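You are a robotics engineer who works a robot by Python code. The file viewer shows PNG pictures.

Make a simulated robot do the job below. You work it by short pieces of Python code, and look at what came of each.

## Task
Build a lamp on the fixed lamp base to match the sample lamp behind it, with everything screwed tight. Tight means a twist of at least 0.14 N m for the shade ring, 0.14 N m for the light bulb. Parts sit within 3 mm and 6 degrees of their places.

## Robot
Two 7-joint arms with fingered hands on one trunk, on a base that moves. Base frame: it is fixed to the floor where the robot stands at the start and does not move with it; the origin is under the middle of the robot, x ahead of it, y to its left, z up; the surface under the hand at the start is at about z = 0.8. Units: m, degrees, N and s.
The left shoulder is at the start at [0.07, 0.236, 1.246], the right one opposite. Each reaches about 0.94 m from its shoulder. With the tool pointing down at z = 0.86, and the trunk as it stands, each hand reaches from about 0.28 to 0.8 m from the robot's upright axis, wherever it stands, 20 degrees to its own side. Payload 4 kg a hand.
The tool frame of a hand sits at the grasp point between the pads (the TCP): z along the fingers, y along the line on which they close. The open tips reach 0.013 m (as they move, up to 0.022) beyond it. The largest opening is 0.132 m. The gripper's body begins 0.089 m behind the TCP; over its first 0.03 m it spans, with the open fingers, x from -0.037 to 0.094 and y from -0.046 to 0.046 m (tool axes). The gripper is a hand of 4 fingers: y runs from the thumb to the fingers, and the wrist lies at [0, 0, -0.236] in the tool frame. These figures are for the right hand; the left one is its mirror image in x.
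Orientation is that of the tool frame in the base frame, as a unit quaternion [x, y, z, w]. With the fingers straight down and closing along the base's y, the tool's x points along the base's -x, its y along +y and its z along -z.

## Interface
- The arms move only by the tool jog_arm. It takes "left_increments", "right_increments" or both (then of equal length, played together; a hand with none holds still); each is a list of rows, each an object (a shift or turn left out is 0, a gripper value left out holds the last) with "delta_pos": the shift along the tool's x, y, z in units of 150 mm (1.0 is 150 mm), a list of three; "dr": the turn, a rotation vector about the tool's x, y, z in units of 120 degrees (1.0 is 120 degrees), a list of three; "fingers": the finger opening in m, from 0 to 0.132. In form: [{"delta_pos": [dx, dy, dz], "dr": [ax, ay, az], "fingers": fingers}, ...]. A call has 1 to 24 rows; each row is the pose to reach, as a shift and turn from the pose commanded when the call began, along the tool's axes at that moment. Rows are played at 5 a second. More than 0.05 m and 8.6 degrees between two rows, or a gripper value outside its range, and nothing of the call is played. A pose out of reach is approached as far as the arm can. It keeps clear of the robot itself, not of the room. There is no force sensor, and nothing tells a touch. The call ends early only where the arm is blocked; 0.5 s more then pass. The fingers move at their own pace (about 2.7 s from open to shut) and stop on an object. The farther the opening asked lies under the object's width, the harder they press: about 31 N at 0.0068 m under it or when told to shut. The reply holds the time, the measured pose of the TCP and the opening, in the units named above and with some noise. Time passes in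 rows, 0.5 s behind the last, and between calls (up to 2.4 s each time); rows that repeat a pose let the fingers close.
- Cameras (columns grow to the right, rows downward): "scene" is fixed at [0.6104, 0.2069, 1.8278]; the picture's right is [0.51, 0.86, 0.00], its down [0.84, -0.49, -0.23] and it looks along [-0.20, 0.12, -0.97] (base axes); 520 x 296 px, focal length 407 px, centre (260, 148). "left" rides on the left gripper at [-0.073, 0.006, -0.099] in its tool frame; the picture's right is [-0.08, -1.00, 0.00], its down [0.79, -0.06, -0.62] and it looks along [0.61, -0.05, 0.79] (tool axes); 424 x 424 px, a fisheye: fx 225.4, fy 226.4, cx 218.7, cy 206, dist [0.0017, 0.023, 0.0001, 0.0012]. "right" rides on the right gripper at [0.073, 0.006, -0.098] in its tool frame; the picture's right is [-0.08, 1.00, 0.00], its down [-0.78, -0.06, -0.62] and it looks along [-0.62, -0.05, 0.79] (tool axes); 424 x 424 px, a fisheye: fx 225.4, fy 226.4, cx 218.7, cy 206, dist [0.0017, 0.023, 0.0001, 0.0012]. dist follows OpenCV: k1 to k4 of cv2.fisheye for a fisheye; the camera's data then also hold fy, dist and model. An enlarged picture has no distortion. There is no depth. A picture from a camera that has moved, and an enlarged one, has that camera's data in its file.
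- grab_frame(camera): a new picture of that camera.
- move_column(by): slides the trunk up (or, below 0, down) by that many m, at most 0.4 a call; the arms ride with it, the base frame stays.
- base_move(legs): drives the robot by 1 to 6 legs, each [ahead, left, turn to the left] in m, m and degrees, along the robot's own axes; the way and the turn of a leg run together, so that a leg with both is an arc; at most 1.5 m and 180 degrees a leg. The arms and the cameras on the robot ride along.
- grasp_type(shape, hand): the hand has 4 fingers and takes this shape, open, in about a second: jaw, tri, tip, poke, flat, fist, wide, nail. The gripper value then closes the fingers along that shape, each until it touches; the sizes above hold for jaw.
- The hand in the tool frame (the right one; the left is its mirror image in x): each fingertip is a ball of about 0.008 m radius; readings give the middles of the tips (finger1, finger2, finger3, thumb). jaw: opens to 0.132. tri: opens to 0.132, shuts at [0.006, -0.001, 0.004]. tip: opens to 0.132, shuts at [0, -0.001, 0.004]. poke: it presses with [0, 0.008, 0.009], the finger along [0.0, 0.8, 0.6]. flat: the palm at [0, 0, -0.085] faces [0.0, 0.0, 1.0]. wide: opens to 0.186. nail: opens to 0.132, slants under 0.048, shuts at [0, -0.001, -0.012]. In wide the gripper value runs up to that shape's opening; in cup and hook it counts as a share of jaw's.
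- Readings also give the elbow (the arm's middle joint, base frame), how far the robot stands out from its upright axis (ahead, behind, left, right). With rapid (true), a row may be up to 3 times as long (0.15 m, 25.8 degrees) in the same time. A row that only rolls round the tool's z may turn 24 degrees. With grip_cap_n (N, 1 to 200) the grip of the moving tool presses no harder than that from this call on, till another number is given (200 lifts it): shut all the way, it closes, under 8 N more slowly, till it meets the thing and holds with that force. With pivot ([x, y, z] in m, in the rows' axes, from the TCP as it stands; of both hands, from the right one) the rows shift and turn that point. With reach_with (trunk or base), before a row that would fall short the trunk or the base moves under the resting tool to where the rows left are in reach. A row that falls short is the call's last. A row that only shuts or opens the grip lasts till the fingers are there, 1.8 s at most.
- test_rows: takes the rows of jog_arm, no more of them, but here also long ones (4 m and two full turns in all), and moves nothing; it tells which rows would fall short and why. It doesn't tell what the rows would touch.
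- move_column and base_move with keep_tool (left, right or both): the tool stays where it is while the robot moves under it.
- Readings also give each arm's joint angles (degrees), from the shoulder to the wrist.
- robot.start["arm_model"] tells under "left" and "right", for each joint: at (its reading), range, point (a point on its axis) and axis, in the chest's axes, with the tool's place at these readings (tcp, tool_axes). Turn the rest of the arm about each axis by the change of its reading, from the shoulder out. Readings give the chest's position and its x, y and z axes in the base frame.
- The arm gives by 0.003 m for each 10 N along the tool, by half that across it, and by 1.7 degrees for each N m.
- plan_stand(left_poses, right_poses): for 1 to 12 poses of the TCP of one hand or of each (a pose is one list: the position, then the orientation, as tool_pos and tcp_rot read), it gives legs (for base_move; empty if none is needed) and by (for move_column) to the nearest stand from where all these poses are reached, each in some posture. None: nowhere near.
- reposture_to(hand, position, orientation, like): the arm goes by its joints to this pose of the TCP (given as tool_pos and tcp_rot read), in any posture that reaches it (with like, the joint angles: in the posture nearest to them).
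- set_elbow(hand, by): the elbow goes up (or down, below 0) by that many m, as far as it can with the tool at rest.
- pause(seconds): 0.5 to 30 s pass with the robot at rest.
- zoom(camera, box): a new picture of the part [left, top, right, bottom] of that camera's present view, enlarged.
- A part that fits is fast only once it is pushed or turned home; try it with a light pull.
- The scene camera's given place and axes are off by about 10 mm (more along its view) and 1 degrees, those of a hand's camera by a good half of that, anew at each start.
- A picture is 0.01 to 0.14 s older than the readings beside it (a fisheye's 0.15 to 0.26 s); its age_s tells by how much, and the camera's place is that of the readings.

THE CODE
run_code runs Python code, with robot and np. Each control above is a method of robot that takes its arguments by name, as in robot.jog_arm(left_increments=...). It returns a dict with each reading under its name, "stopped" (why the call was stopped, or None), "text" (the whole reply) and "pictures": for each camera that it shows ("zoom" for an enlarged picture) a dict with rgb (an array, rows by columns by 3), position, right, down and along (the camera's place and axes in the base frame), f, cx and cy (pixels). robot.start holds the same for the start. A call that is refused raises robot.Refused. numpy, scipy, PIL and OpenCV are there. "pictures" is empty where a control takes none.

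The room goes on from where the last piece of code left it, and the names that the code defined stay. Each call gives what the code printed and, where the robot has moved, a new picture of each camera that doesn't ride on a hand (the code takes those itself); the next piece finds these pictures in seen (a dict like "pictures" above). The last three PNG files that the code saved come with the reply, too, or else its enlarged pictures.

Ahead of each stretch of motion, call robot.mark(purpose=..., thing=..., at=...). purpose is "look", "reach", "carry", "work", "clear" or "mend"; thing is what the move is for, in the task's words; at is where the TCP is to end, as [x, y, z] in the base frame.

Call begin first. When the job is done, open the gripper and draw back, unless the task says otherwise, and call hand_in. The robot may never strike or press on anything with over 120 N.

Request:
begin()

```text
The code runs in /workdir/runs/start0.
time: 0.0
left_tool_pos: [0.3629, 0.4275, 1.1338]
left_tcp_rot: [0.0, 1.0, -0.001, 0.0]
left_finger_gap: 0.1319
left_shape: jaw
left_fingertips: [[-0.0228, 0.0741, 0.0052], [0.0004, 0.0738, 0.0055], [0.0235, 0.0748, 0.0047], [0.0, -0.0761, 0.0041]]
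left_joint angles: [7.8, 134.1, 0.5, 124.9, -68.5, 40.2, -140.0]
left_elbow: [0.0666, 0.4837, 1.4889]
right_tool_pos: [0.5611, 0.0067, 1.0982]
right_tcp_rot: [0.0, 1.0, -0.002, -0.001]
right_finger_gap: 0.1318
right_shape: jaw
right_fingertips: [[0.0229, 0.0737, 0.0051], [0.0003, 0.0741, 0.0047], [-0.0234, 0.0742, 0.0045], [-0.0003, -0.0755, 0.0043]]
right_joint angles: [119.9, 3.2, -107.1, 75.0, -83.7, 32.6, 69.1]
right_elbow: [0.3783, -0.2256, 1.4133]
trunk travel left (down, up): [-0.725, 0.215]
robot x, y, heading: [0.0005, -0.0007, 0.2]
stands out: [0.612, 0.288, 0.57, 0.301]
chest position: [0.0036, 0.0013, 1.2458]
chest axes: [[1.0, 0.0, -0.003], [0.0, 1.0, -0.0016], [0.003, 0.0016, 1.0]]
at 0 s; pictures: scene
```

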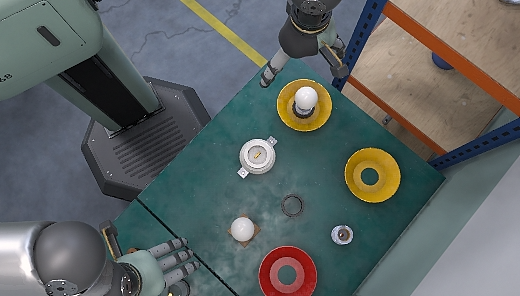

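```python
import numpy as np, json
from PIL import Image
print(robot.start.keys())
print(robot.start['arm_model'])
p=robot.start['pictures']['scene']
print({k:v for k,v in p.items() if k!='rgb'})
z=robot.zoom(camera='scene',box=[210,60,410,296])
print({k:v for k,v in z['pictures']['zoom'].items() if k!='rgb'}, z['pictures']['zoom']['rgb'].shape)
Image.fromarray(z['pictures']['zoom']['rgb']).save('z0.png')
l=robot.grab_frame(camera='left'); r=robot.grab_frame(camera='right')
print(l['pictures'].keys())
Image.fromarray(l['pictures']['left']['rgb']).resize((848,848),Image.LANCZOS).save('l0.png')
Image.fromarray(r['pictures']['right']['rgb']).resize((848,848),Image.LANCZOS).save('r0.png')
```

```text
dict_keys(['stopped', 'text', 'time', 'left_tool_pos', 'left_tcp_rot', 'left_finger_gap', 'left_shape', 'left_fingertips', 'left_joint angles', 'left_elbow', 'right_tool_pos', 'right_tcp_rot', 'right_finger_gap', 'right_shape', 'right_fingertips', 'right_joint angles', 'right_elbow', 'trunk travel left (down, up)', 'robot x, y, heading', 'stands out', 'chest position', 'chest axes', 'pictures', 'arm_model'])
{'left': {'at': [7.83, 134.13, 0.53, 124.93, -68.53, 40.24, -140.04], 'range': [[-66.0, 170.0], [-23.0, 147.0], [-147.0, 147.0], [2.0, 144.0], [-84.0, 84.0], [-115.0, 115.0], [-172.0, 172.0]], 'point': [[0.0663, 0.1602, 0.0007], [0.0663, 0.2335, 0.0009], [0.0562, 0.3081, 0.0728], [0.0637, 0.4822, 0.2454], [0.3218, 0.384, 0.1884], [0.3546, 0.423, 0.1288], [0.3549, 0.4231, 0.0738]], 'axis': [[0.0, -1.0, -0.0016], [0.9903, -0.0002, 0.1392], [0.0969, -0.7166, -0.6907], [0.109, 0.6975, -0.7083], [-0.487, -0.5837, -0.6497], [-0.7665, 0.6422, -0.0023], [-0.0049, -0.0022, 1.0]], 'slides': [False, False, False, False, False, False, False], 'tcp': [0.3558, 0.4235, -0.1076], 'tool_axes':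 [[-1.0, -0.0001, -0.0049], [-0.0001, 1.0, 0.0022], [0.0049, 0.0022, -1.0]]}, 'right': {'at': [119.88, 3.17, -107.12, 74.95, -83.66, 32.58, 69.1], 'range': [[-66.0, 170.0], [-23.0, 147.0], [-147.0, 147.0], [2.0, 144.0], [-84.0, 84.0], [-115.0, 115.0], [-172.0, 172.0]], 'point': [[0.0663, -0.1643, 0.0002], [0.0663, -0.2375, 0.0001], [0.1564, -0.2434, 0.0522], [0.3726, -0.2271, 0.1666], [0.5123, 0.0176, 0.1586], [0.5521, 0.0027, 0.0926], [0.5524, 0.0028, 0.0376]], 'axis': [[0.0, -1.0, -0.0016], [0.5007, 0.0014, -0.8656], [0.8643, -0.0561, 0.4999], [-0.4644, 0.2926, 0.8359], [0.7845, -0.302, 0.5416], [0.3571, 0.934, 0.0035], [0.0048, 0.0019, -1.0]], 'slides': [False, False, False, False, False, False, False], 'tcp': [0.5533, 0.0031, -0.1437], 'tool_axes': [[-1.0, 0.0004, -0.0048], [0.0004, 1.0, 0.0019], [0.0048, 0.0019, -1.0]]}}
{'position': array([0.6104, 0.2069, 1.8278]), 'right': array([0.5083, 0.8612, 0.    ]), 'down': array([ 0.8382, -0.4948, -0.2293]), 'along': array([-0.1975,  0.1166, -0.9734]), 'f': 406.6, 'cx': 260.0, 'cy': 148.0, 'age_s': 0.121}
{'position': array([0.6104, 0.2069, 1.8278]), 'right': array([0.5083, 0.8612, 0.    ]), 'down': array([ 0.8382, -0.4948, -0.2293]), 'along': array([-0.1975,  0.1166, -0.9734]), 'f': 510.0, 'cx': 197.3, 'cy': 110.4, 'age_s': 0.121} (296, 520, 3)
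dict_keys(['left'])
at 0 s; pictures: z0.png, l0.png, r0.png
```

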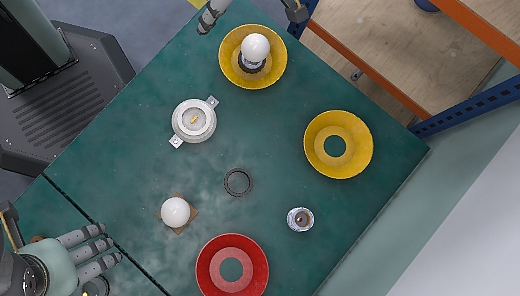

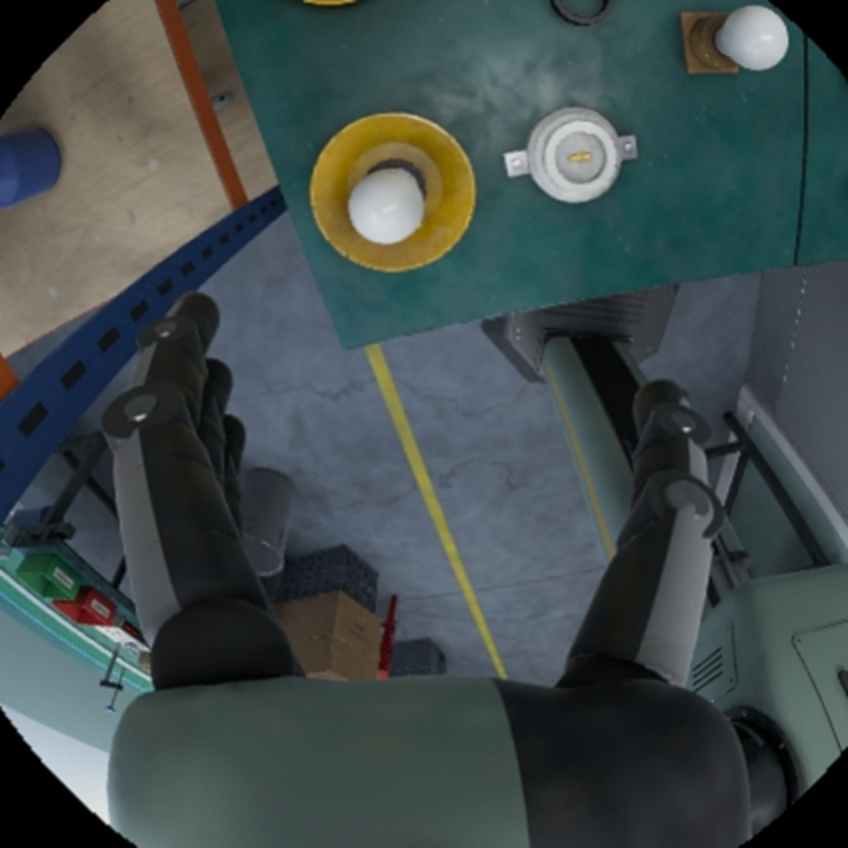

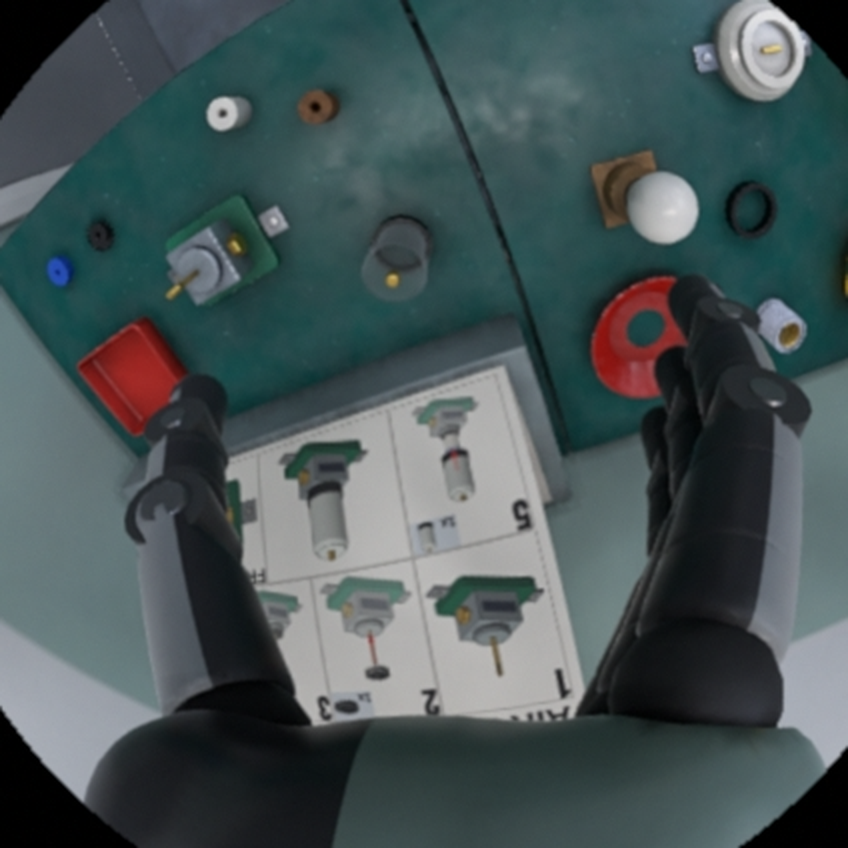

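```python
def zm(cam,box,name=None,scale=2):
    z=robot.zoom(camera=cam,box=[float(b) for b in box])['pictures']['zoom']
    if name:
        im=Image.fromarray(z['rgb']); im=im.resize((im.width*scale,im.height*scale),Image.LANCZOS); im.save(name)
    return z
Z={}
Z['s_sample']=zm('scene',[260,75,347,135],'a.png')
Z['s_base']=zm('scene',[214,132,301,181],'b.png')
Z['s_sock']=zm('scene',[275,192,362,250],'c.png')
for k,z in Z.items(): print(k,{k:v for k,v in z.items() if k!='rgb'})
```

```text
s_sample {'position': array([0.6104, 0.2069, 1.8278]), 'right': array([0.5083, 0.8612, 0.    ]), 'down': array([ 0.8382, -0.4948, -0.2293]), 'along': array([-0.1975,  0.1166, -0.9734]), 'f': 2006.0, 'cx': 45.4, 'cy': 360.1, 'age_s': 0.121}
s_base {'position': array([0.6104, 0.2069, 1.8278]), 'right': array([0.5083, 0.8612, 0.    ]), 'down': array([ 0.8382, -0.4948, -0.2293]), 'along': array([-0.1975,  0.1166, -0.9734]), 'f': 2430.4, 'cx': 274.9, 'cy': 97.2, 'age_s': 0.121}
s_sock {'position': array([0.6104, 0.2069, 1.8278]), 'right': array([0.5083, 0.8612, 0.    ]), 'down': array([ 0.8382, -0.4948, -0.2293]), 'along': array([-0.1975,  0.1166, -0.9734]), 'f': 2075.2, 'cx': -38.6, 'cy': -224.6, 'age_s': 0.121}
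at 0 s; pictures: a.png, b.png, c.png
```

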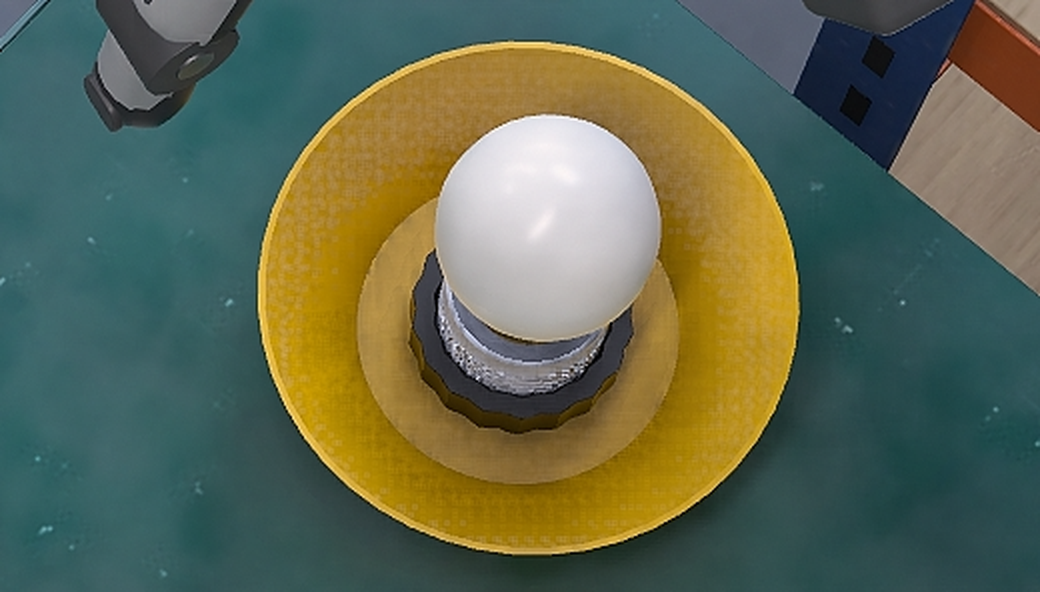

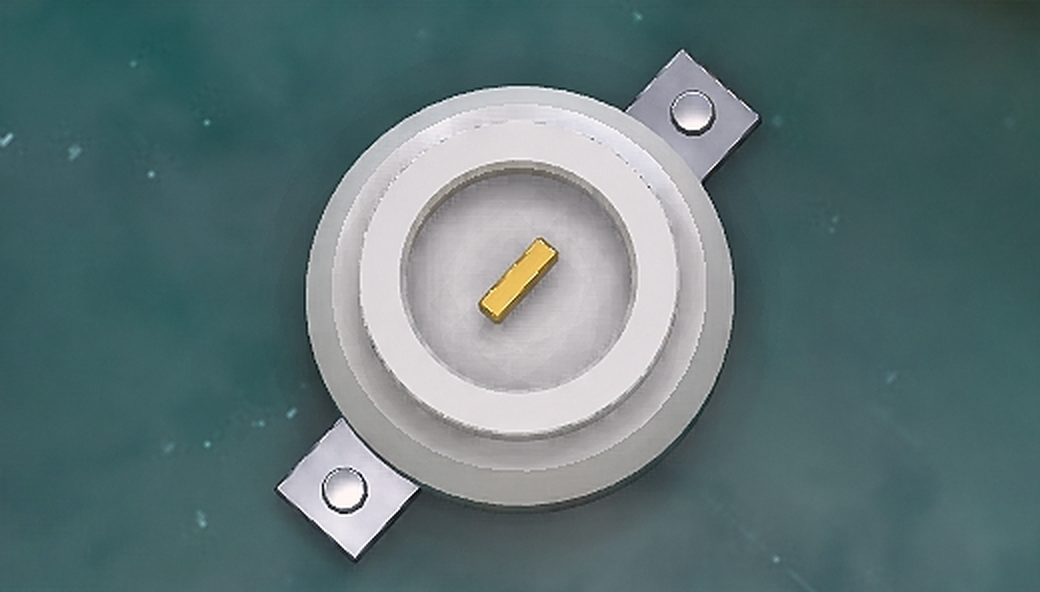

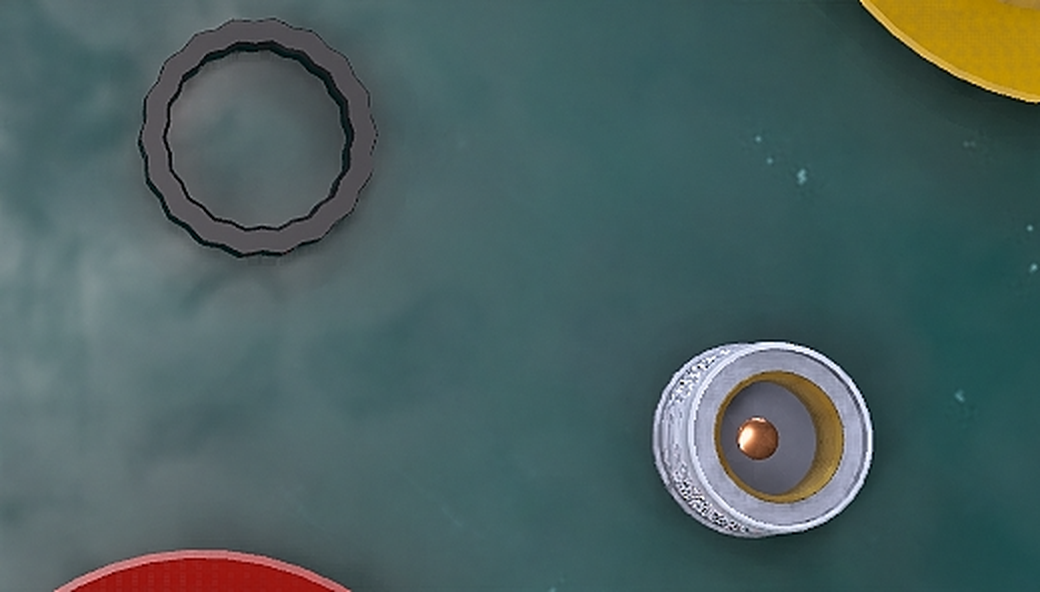

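```python
Z['l_sample']=zm('left',[150,50,244,144],'a.png')
Z['l_base']=zm('left',[245,40,325,120],'b.png')
Z['r_sock']=zm('right',[355,130,424,199],'c.png')
for k,z in Z.items(): print(k,{k:v for k,v in z.items() if k!='rgb'})
```

```text
s_sample {'position': array([0.6104, 0.2069, 1.8278]), 'right': array([0.5083, 0.8612, 0.    ]), 'down': array([ 0.8382, -0.4948, -0.2293]), 'along': array([-0.1975,  0.1166, -0.9734]), 'f': 2006.0, 'cx': 45.4, 'cy': 360.1, 'age_s': 0.121}
s_base {'position': array([0.6104, 0.2069, 1.8278]), 'right': array([0.5083, 0.8612, 0.    ]), 'down': array([ 0.8382, -0.4948, -0.2293]), 'along': array([-0.1975,  0.1166, -0.9734]), 'f': 2430.4, 'cx': 274.9, 'cy': 97.2, 'age_s': 0.121}
s_sock {'position': array([0.6104, 0.2069, 1.8278]), 'right': array([0.5083, 0.8612, 0.    ]), 'down': array([ 0.8382, -0.4948, -0.2293]), 'along': array([-0.1975,  0.1166, -0.9734]), 'f': 2075.2, 'cx': -38.6, 'cy': -224.6, 'age_s': 0.121}
l_sample {'position': array([0.4362, 0.4332, 1.2328]), 'right': array([ 7.74e-02, -9.97e-01, -1.00e-04]), 'down': array([-0.7848, -0.0611,  0.6167]), 'along': array([-0.6148, -0.0476, -0.7872]), 'f': 749.8, 'cx': 302.1, 'cy': 634.9, 'age_s': 0.229}
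l_base {'position': array([0.4362, 0.4332, 1.2328]), 'right': array([ 7.74e-02, -9.97e-01, -1.00e-04]), 'down': array([-0.7848, -0.0611,  0.6167]), 'along': array([-0.6148, -0.0476, -0.7872]), 'f': 736.6, 'cx': -64.7, 'cy': 718.9, 'age_s': 0.229}
r_sock {'position': array([0.4867, 0.0129, 1.1963]), 'right': array([ 0.0777,  0.997 , -0.0027]), 'down': array([ 0.7863, -0.0596,  0.6149]), 'along': array([ 0.6129, -0.0499, -0.7886]), 'f': 677.5, 'cx': -466.3, 'cy': 387.6, 'age_s': 0.172}
at 0 s; pictures: a.png, b.png, c.png
```

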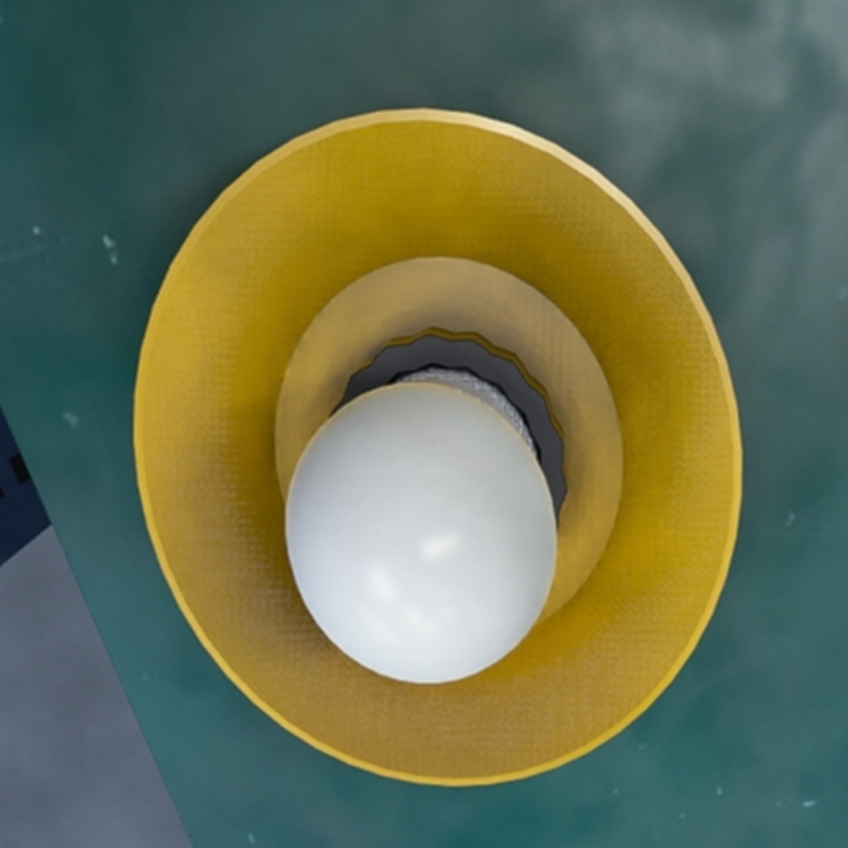

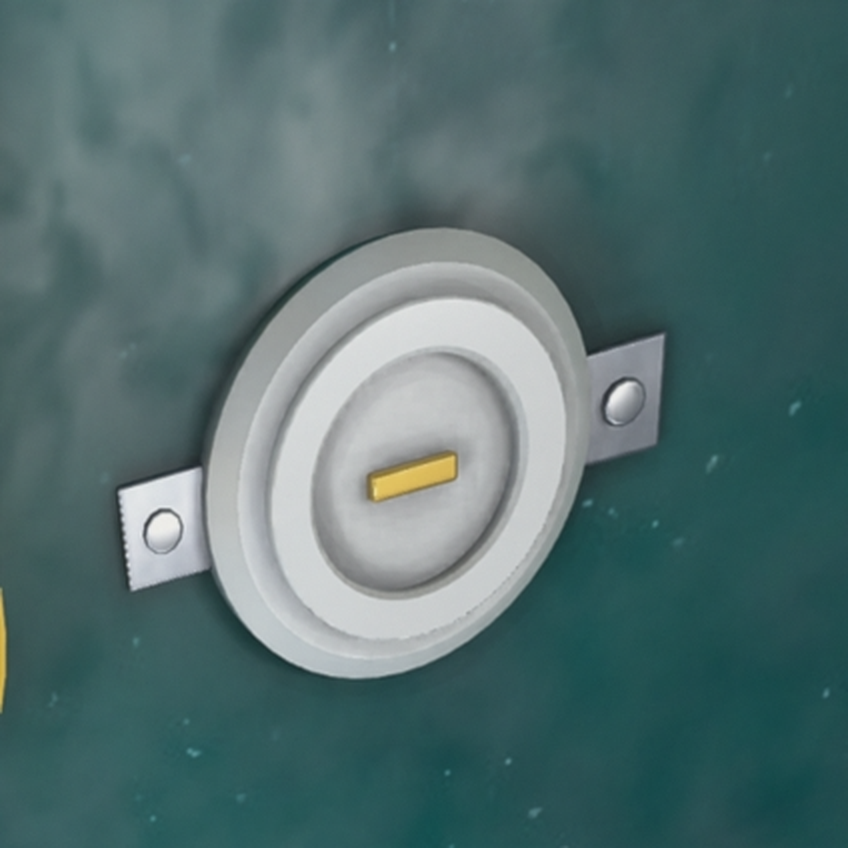

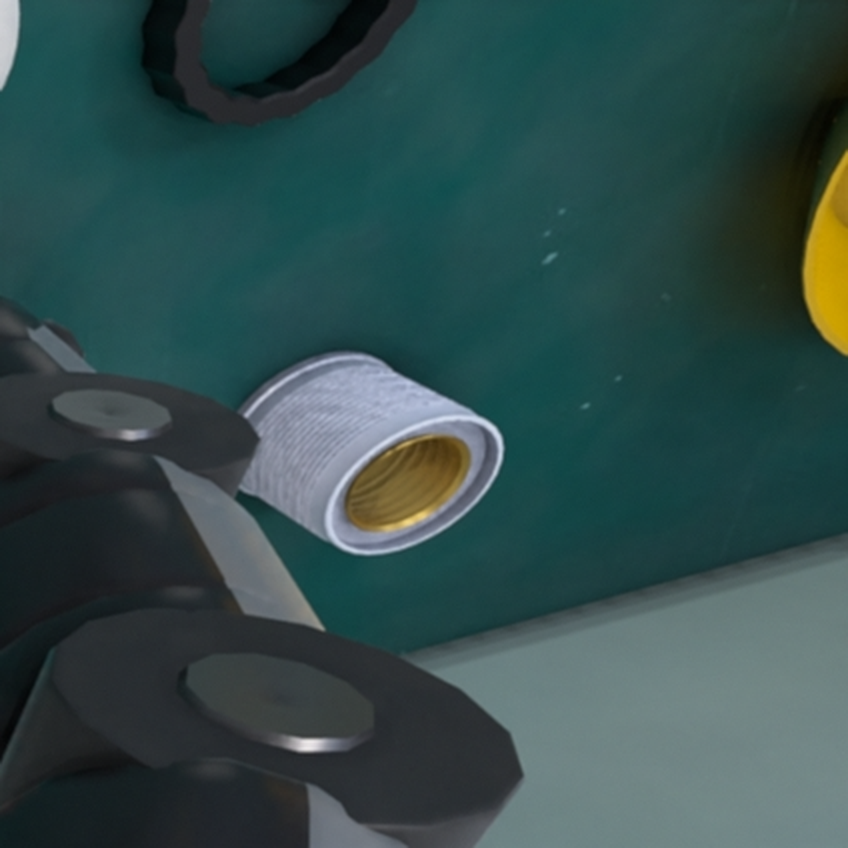

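```python
Z['s_sock2']=zm('scene',[320,222,364,247],'a.png')
Z['r_bulb']=zm('right',[288,62,362,136],'b.png')
Z['r_base']=zm('right',[340,0,410,70],'c.png')
for k in ['s_sock2','r_bulb','r_base']: print(k,{k:v for k,v in Z[k].items() if k!='rgb'})
```

```text
s_sock2 {'position': array([0.6104, 0.2069, 1.8278]), 'right': array([0.5083, 0.8612, 0.    ]), 'down': array([ 0.8382, -0.4948, -0.2293]), 'along': array([-0.1975,  0.1166, -0.9734]), 'f': 4805.6, 'cx': -709.1, 'cy': -874.3, 'age_s': 0.121}
r_bulb {'position': array([0.4867, 0.0129, 1.1963]), 'right': array([ 0.0777,  0.997 , -0.0027]), 'down': array([ 0.7863, -0.0596,  0.6149]), 'along': array([ 0.6129, -0.0499, -0.7886]), 'f': 790.9, 'cx': -259.5, 'cy': 684.2, 'age_s': 0.172}
r_base {'position': array([0.4867, 0.0129, 1.1963]), 'right': array([ 0.0777,  0.997 , -0.0027]), 'down': array([ 0.7863, -0.0596,  0.6149]), 'along': array([ 0.6129, -0.0499, -0.7886]), 'f': 290.4, 'cx': -199.1, 'cy': 622.6, 'age_s': 0.172}
at 0 s; pictures: a.png, b.png, c.png
```

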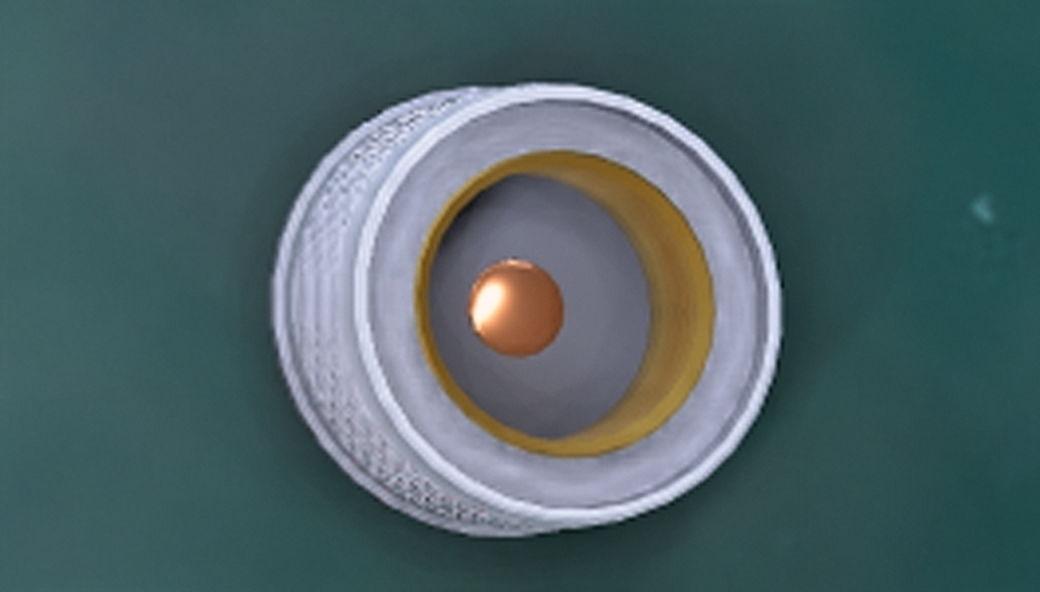

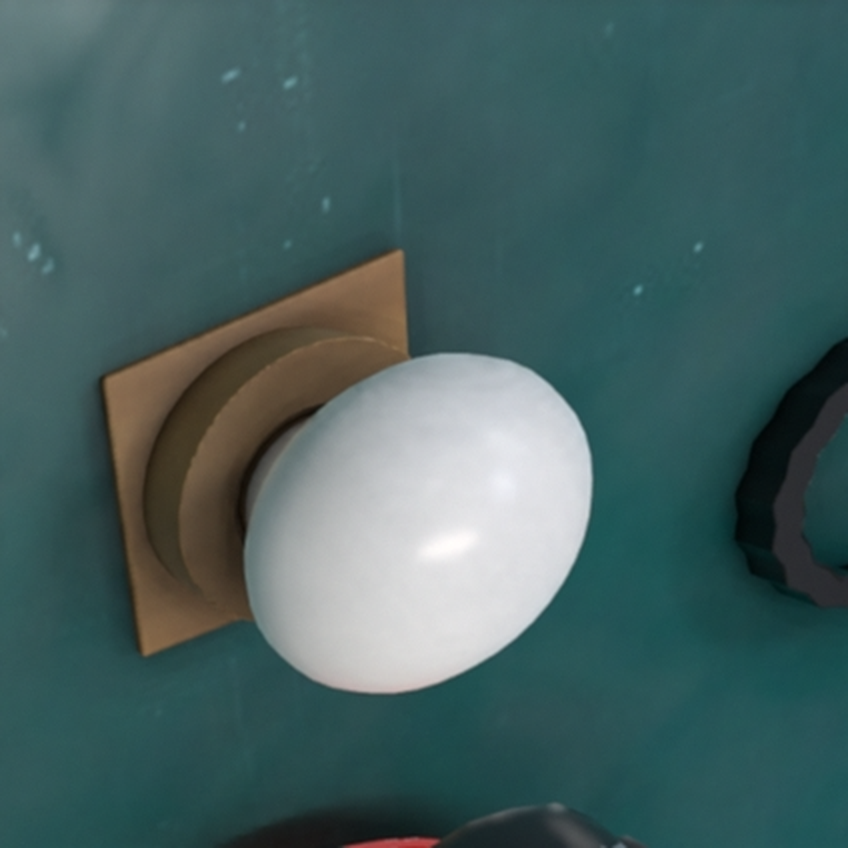

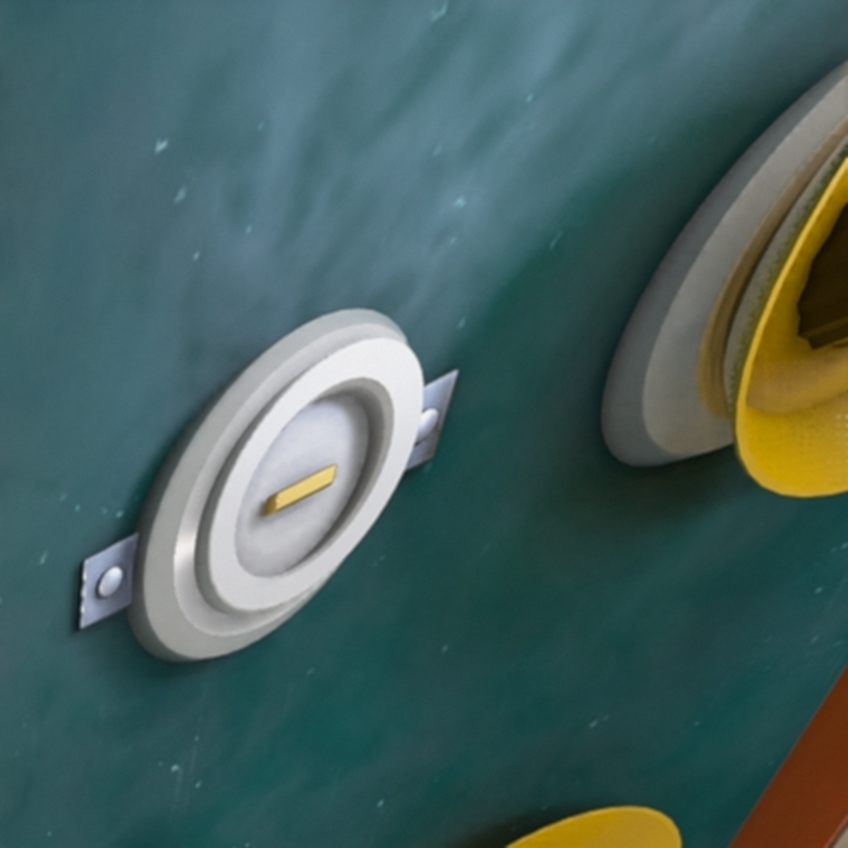

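```python
Z['s_shade']=zm('scene',[320,143,426,205],'a.png')
Z['s_bulb']=zm('scene',[200,205,287,254],'b.png')
Z['l_bulb']=zm('left',[335,0,405,70],'c.png')
for k in ['s_shade','s_bulb','l_bulb']: print(k,{k:v for k,v in Z[k].items() if k!='rgb'})
```

```text
s_shade {'position': array([0.6104, 0.2069, 1.8278]), 'right': array([0.5083, 0.8612, 0.    ]), 'down': array([ 0.8382, -0.4948, -0.2293]), 'along': array([-0.1975,  0.1166, -0.9734]), 'f': 1941.3, 'cx': -279.5, 'cy': 23.9, 'age_s': 0.121}
s_bulb {'position': array([0.6104, 0.2069, 1.8278]), 'right': array([0.5083, 0.8612, 0.    ]), 'down': array([ 0.8382, -0.4948, -0.2293]), 'along': array([-0.1975,  0.1166, -0.9734]), 'f': 2430.4, 'cx': 358.6, 'cy': -339.1, 'age_s': 0.121}
l_bulb {'position': array([0.4362, 0.4332, 1.2328]), 'right': array([ 7.74e-02, -9.97e-01, -1.00e-04]), 'down': array([-0.7848, -0.0611,  0.6167]), 'along': array([-0.6148, -0.0476, -0.7872]), 'f': 283.7, 'cx': -184.7, 'cy': 608.2, 'age_s': 0.229}
at 0 s; pictures: a.png, b.png, c.png
```

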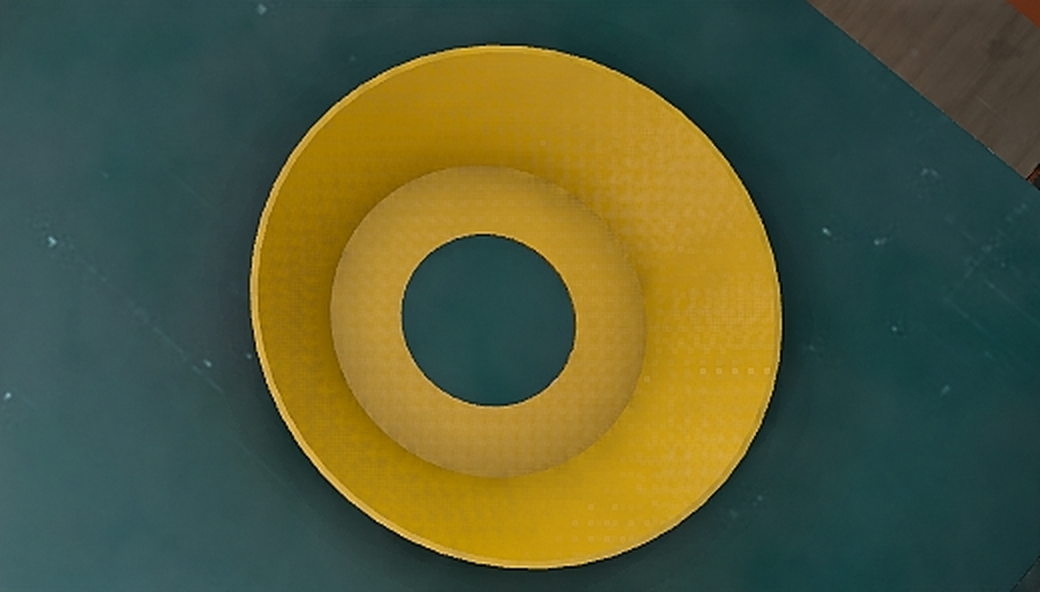

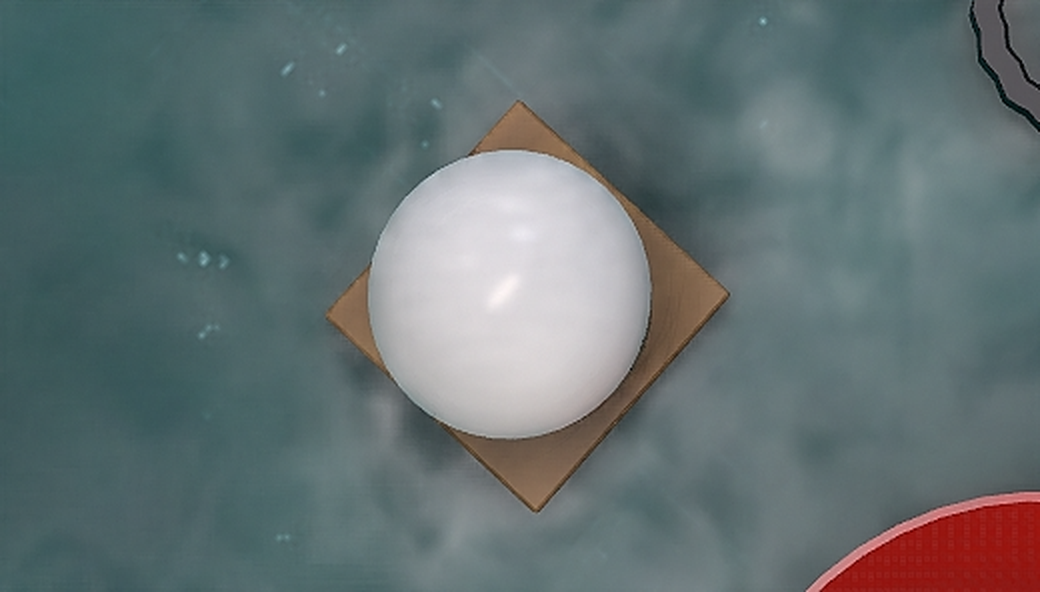

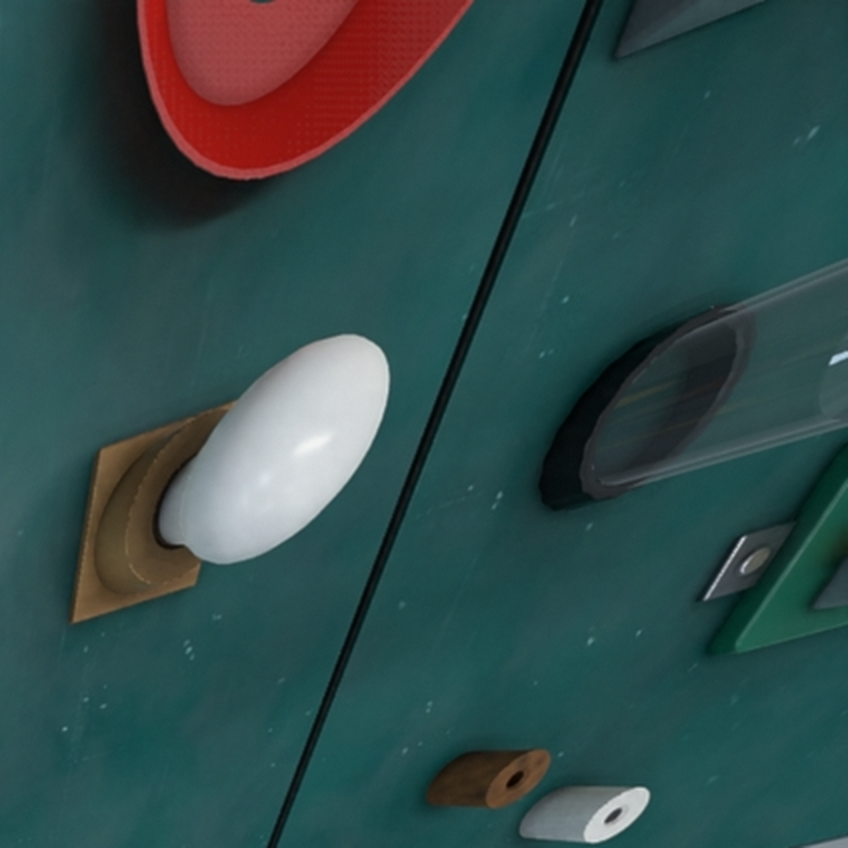

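```python
from scipy.spatial.transform import Rotation as Rot
from scipy.optimize import least_squares
import cv2
np.set_printoptions(precision=4,suppress=True,linewidth=150)
def ray(c,u,v,s=2):
    u=u/s; v=v/s
    d=c['along']+c['right']*(u-c['cx'])/c['f']+c['down']*(v-c['cy'])/c['f']
    return np.array(c['position']),d/np.linalg.norm(d)
def onz(c,u,v,z,s=2):
    o,d=ray(c,u,v,s); return o+d*(z-o[2])/d[2]
def tri(rs):
    A=np.zeros((3,3));b=np.zeros(3)
    for o,d in rs:
        M=np.eye(3)-np.outer(d,d);A+=M;b+=M@o
    p=np.linalg.solve(A,b)
    return p,[float(np.round(np.linalg.norm(np.cross(p-o,d))*1000,1)) for o,d in rs]
def proj(c,p,s=2):
    q=np.array(p)-c['position']; z=q@c['along']
    return np.stack([(c['cx']+c['f']*(q@c['right'])/z)*s,(c['cy']+c['f']*(q@c['down'])/z)*s],-1)
F={'screw-y':[('s_base',344,489),('l_base',623,401),('r_base',110,581)],
'screw+y':[('s_base',692,112),('l_base',163,530),('r_base',427,422)],
'c1':[('s_base',276,488),('l_base',657,444),('r_base',83,561)],
'c2':[('s_base',355,560),('l_base',666,333),('r_base',80,628)],
'c3':[('s_base',683,50),('l_base',131,591),('r_base',458,370)],
'key':[('s_base',518,279),('l_base',414,476),('r_base',303,488)],
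'st1':[('s_bulb',519,100),('r_bulb',402,250),('l_bulb',72,623)],
'st2':[('s_bulb',326,316),('r_bulb',103,379),('l_bulb',196,585)],
'st3':[('s_bulb',537,512),('r_bulb',144,656)],
'st4':[('s_bulb',729,294),('l_bulb',100,449)],
'socktop':[('s_sock2',568,303),('r_sock',414,482)],
}
for k,o in F.items():
    print(k,*tri([ray(Z[c],u,v) for c,u,v in o]))
    hs=[x for x in o if x[0][0]!='s']
    if len(hs)==2: print('    hands',*tri([ray(Z[c],u,v) for c,u,v in hs]))
```

```text
screw-y [0.4303 0.2538 0.7969] [7.1, 4.3, 3.2]
    hands [0.4283 0.2503 0.798 ] [0.2, 0.2]
screw+y [0.3962 0.3604 0.8004] [7.9, 5.0, 3.3]
    hands [0.3938 0.3566 0.8022] [0.3, 0.3]
c1 [0.4224 0.2409 0.7939] [7.3, 4.4, 3.4]
    hands [0.4204 0.2372 0.7947] [0.3, 0.3]
c2 [0.4443 0.2479 0.7943] [7.4, 4.7, 3.1]
    hands [0.4421 0.2443 0.7956] [0.5, 0.5]
c3 [0.3825 0.3659 0.7973] [8.4, 5.7, 3.0]
    hands [0.3801 0.3617 0.7991] [0.9, 0.9]
key [0.4133 0.3069 0.8193] [7.4, 4.8, 3.0]
    hands [0.4111 0.3032 0.8206] [0.5, 0.5]
st1 [0.5208 0.2039 0.7928] [6.3, 2.2, 4.7]
    hands [0.519  0.2007 0.7942] [1.3, 1.3]
st2 [0.5392 0.1464 0.7923] [6.6, 2.8, 4.6]
    hands [0.5375 0.1429 0.7933] [1.2, 1.2]
st3 [0.6002 0.1689 0.7769] [1.3, 1.3]
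st4 [0.5774 0.2241 0.7976] [5.0, 5.0]
socktop [0.6942 0.392  0.8286] [0.8, 0.8]
at 0 s; pictures: none, as the robot has not moved
```

```python
def tiles(cam,boxes):
    return [zm(cam,b) for b in boxes]
TS=tiles('scene',[[x,y,x+104,y+59.2] for x in (130,220,310) for y in (70,120,170,220,236)])
TL=tiles('left',[[x,y,x+70,y+70] for x in (110,170,230,290,340) for y in (0,55,105)])
TR=tiles('right',[[x,y,x+70,y+70] for x in (180,240,300,354) for y in (0,55,110,160)])
GX=np.arange(0.28,0.80,0.0005); GY=np.arange(0.0,0.66,0.0005)
def ortho(T,z,fix=None):
    X,Y=np.meshgrid(GX,GY,indexing='ij'); P=np.stack([X,Y,np.full_like(X,z)],-1)
    out=np.zeros(X.shape+(3,),np.uint8); best=np.zeros(X.shape)
    for c in T:
        cc=fix(c) if fix else c
        uv=proj(cc,P,1); h,w=c['rgb'].shape[:2]
        m=np.minimum(np.minimum(uv[...,0],w-uv[...,0]),np.minimum(uv[...,1],h-uv[...,1]))
        sc=np.where(m>3,c['f']*np.minimum(m,40),0)
        im=cv2.remap(c['rgb'],(uv[...,0]-.5).astype(np.float32),(uv[...,1]-.5).astype(np.float32),cv2.INTER_LINEAR)
        k=sc>best; out[k]=im[k]; best[k]=sc[k]
    return out
OS,OL,OR=[ortho(T,0.795) for T in (TS,TL,TR)]
for n,o in zip('abc',(OS,OL,OR)): Image.fromarray(o[::-1,::-1]).save(n+'.png')
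```

```text
at 0 s; pictures: a.png, b.png, c.png
```

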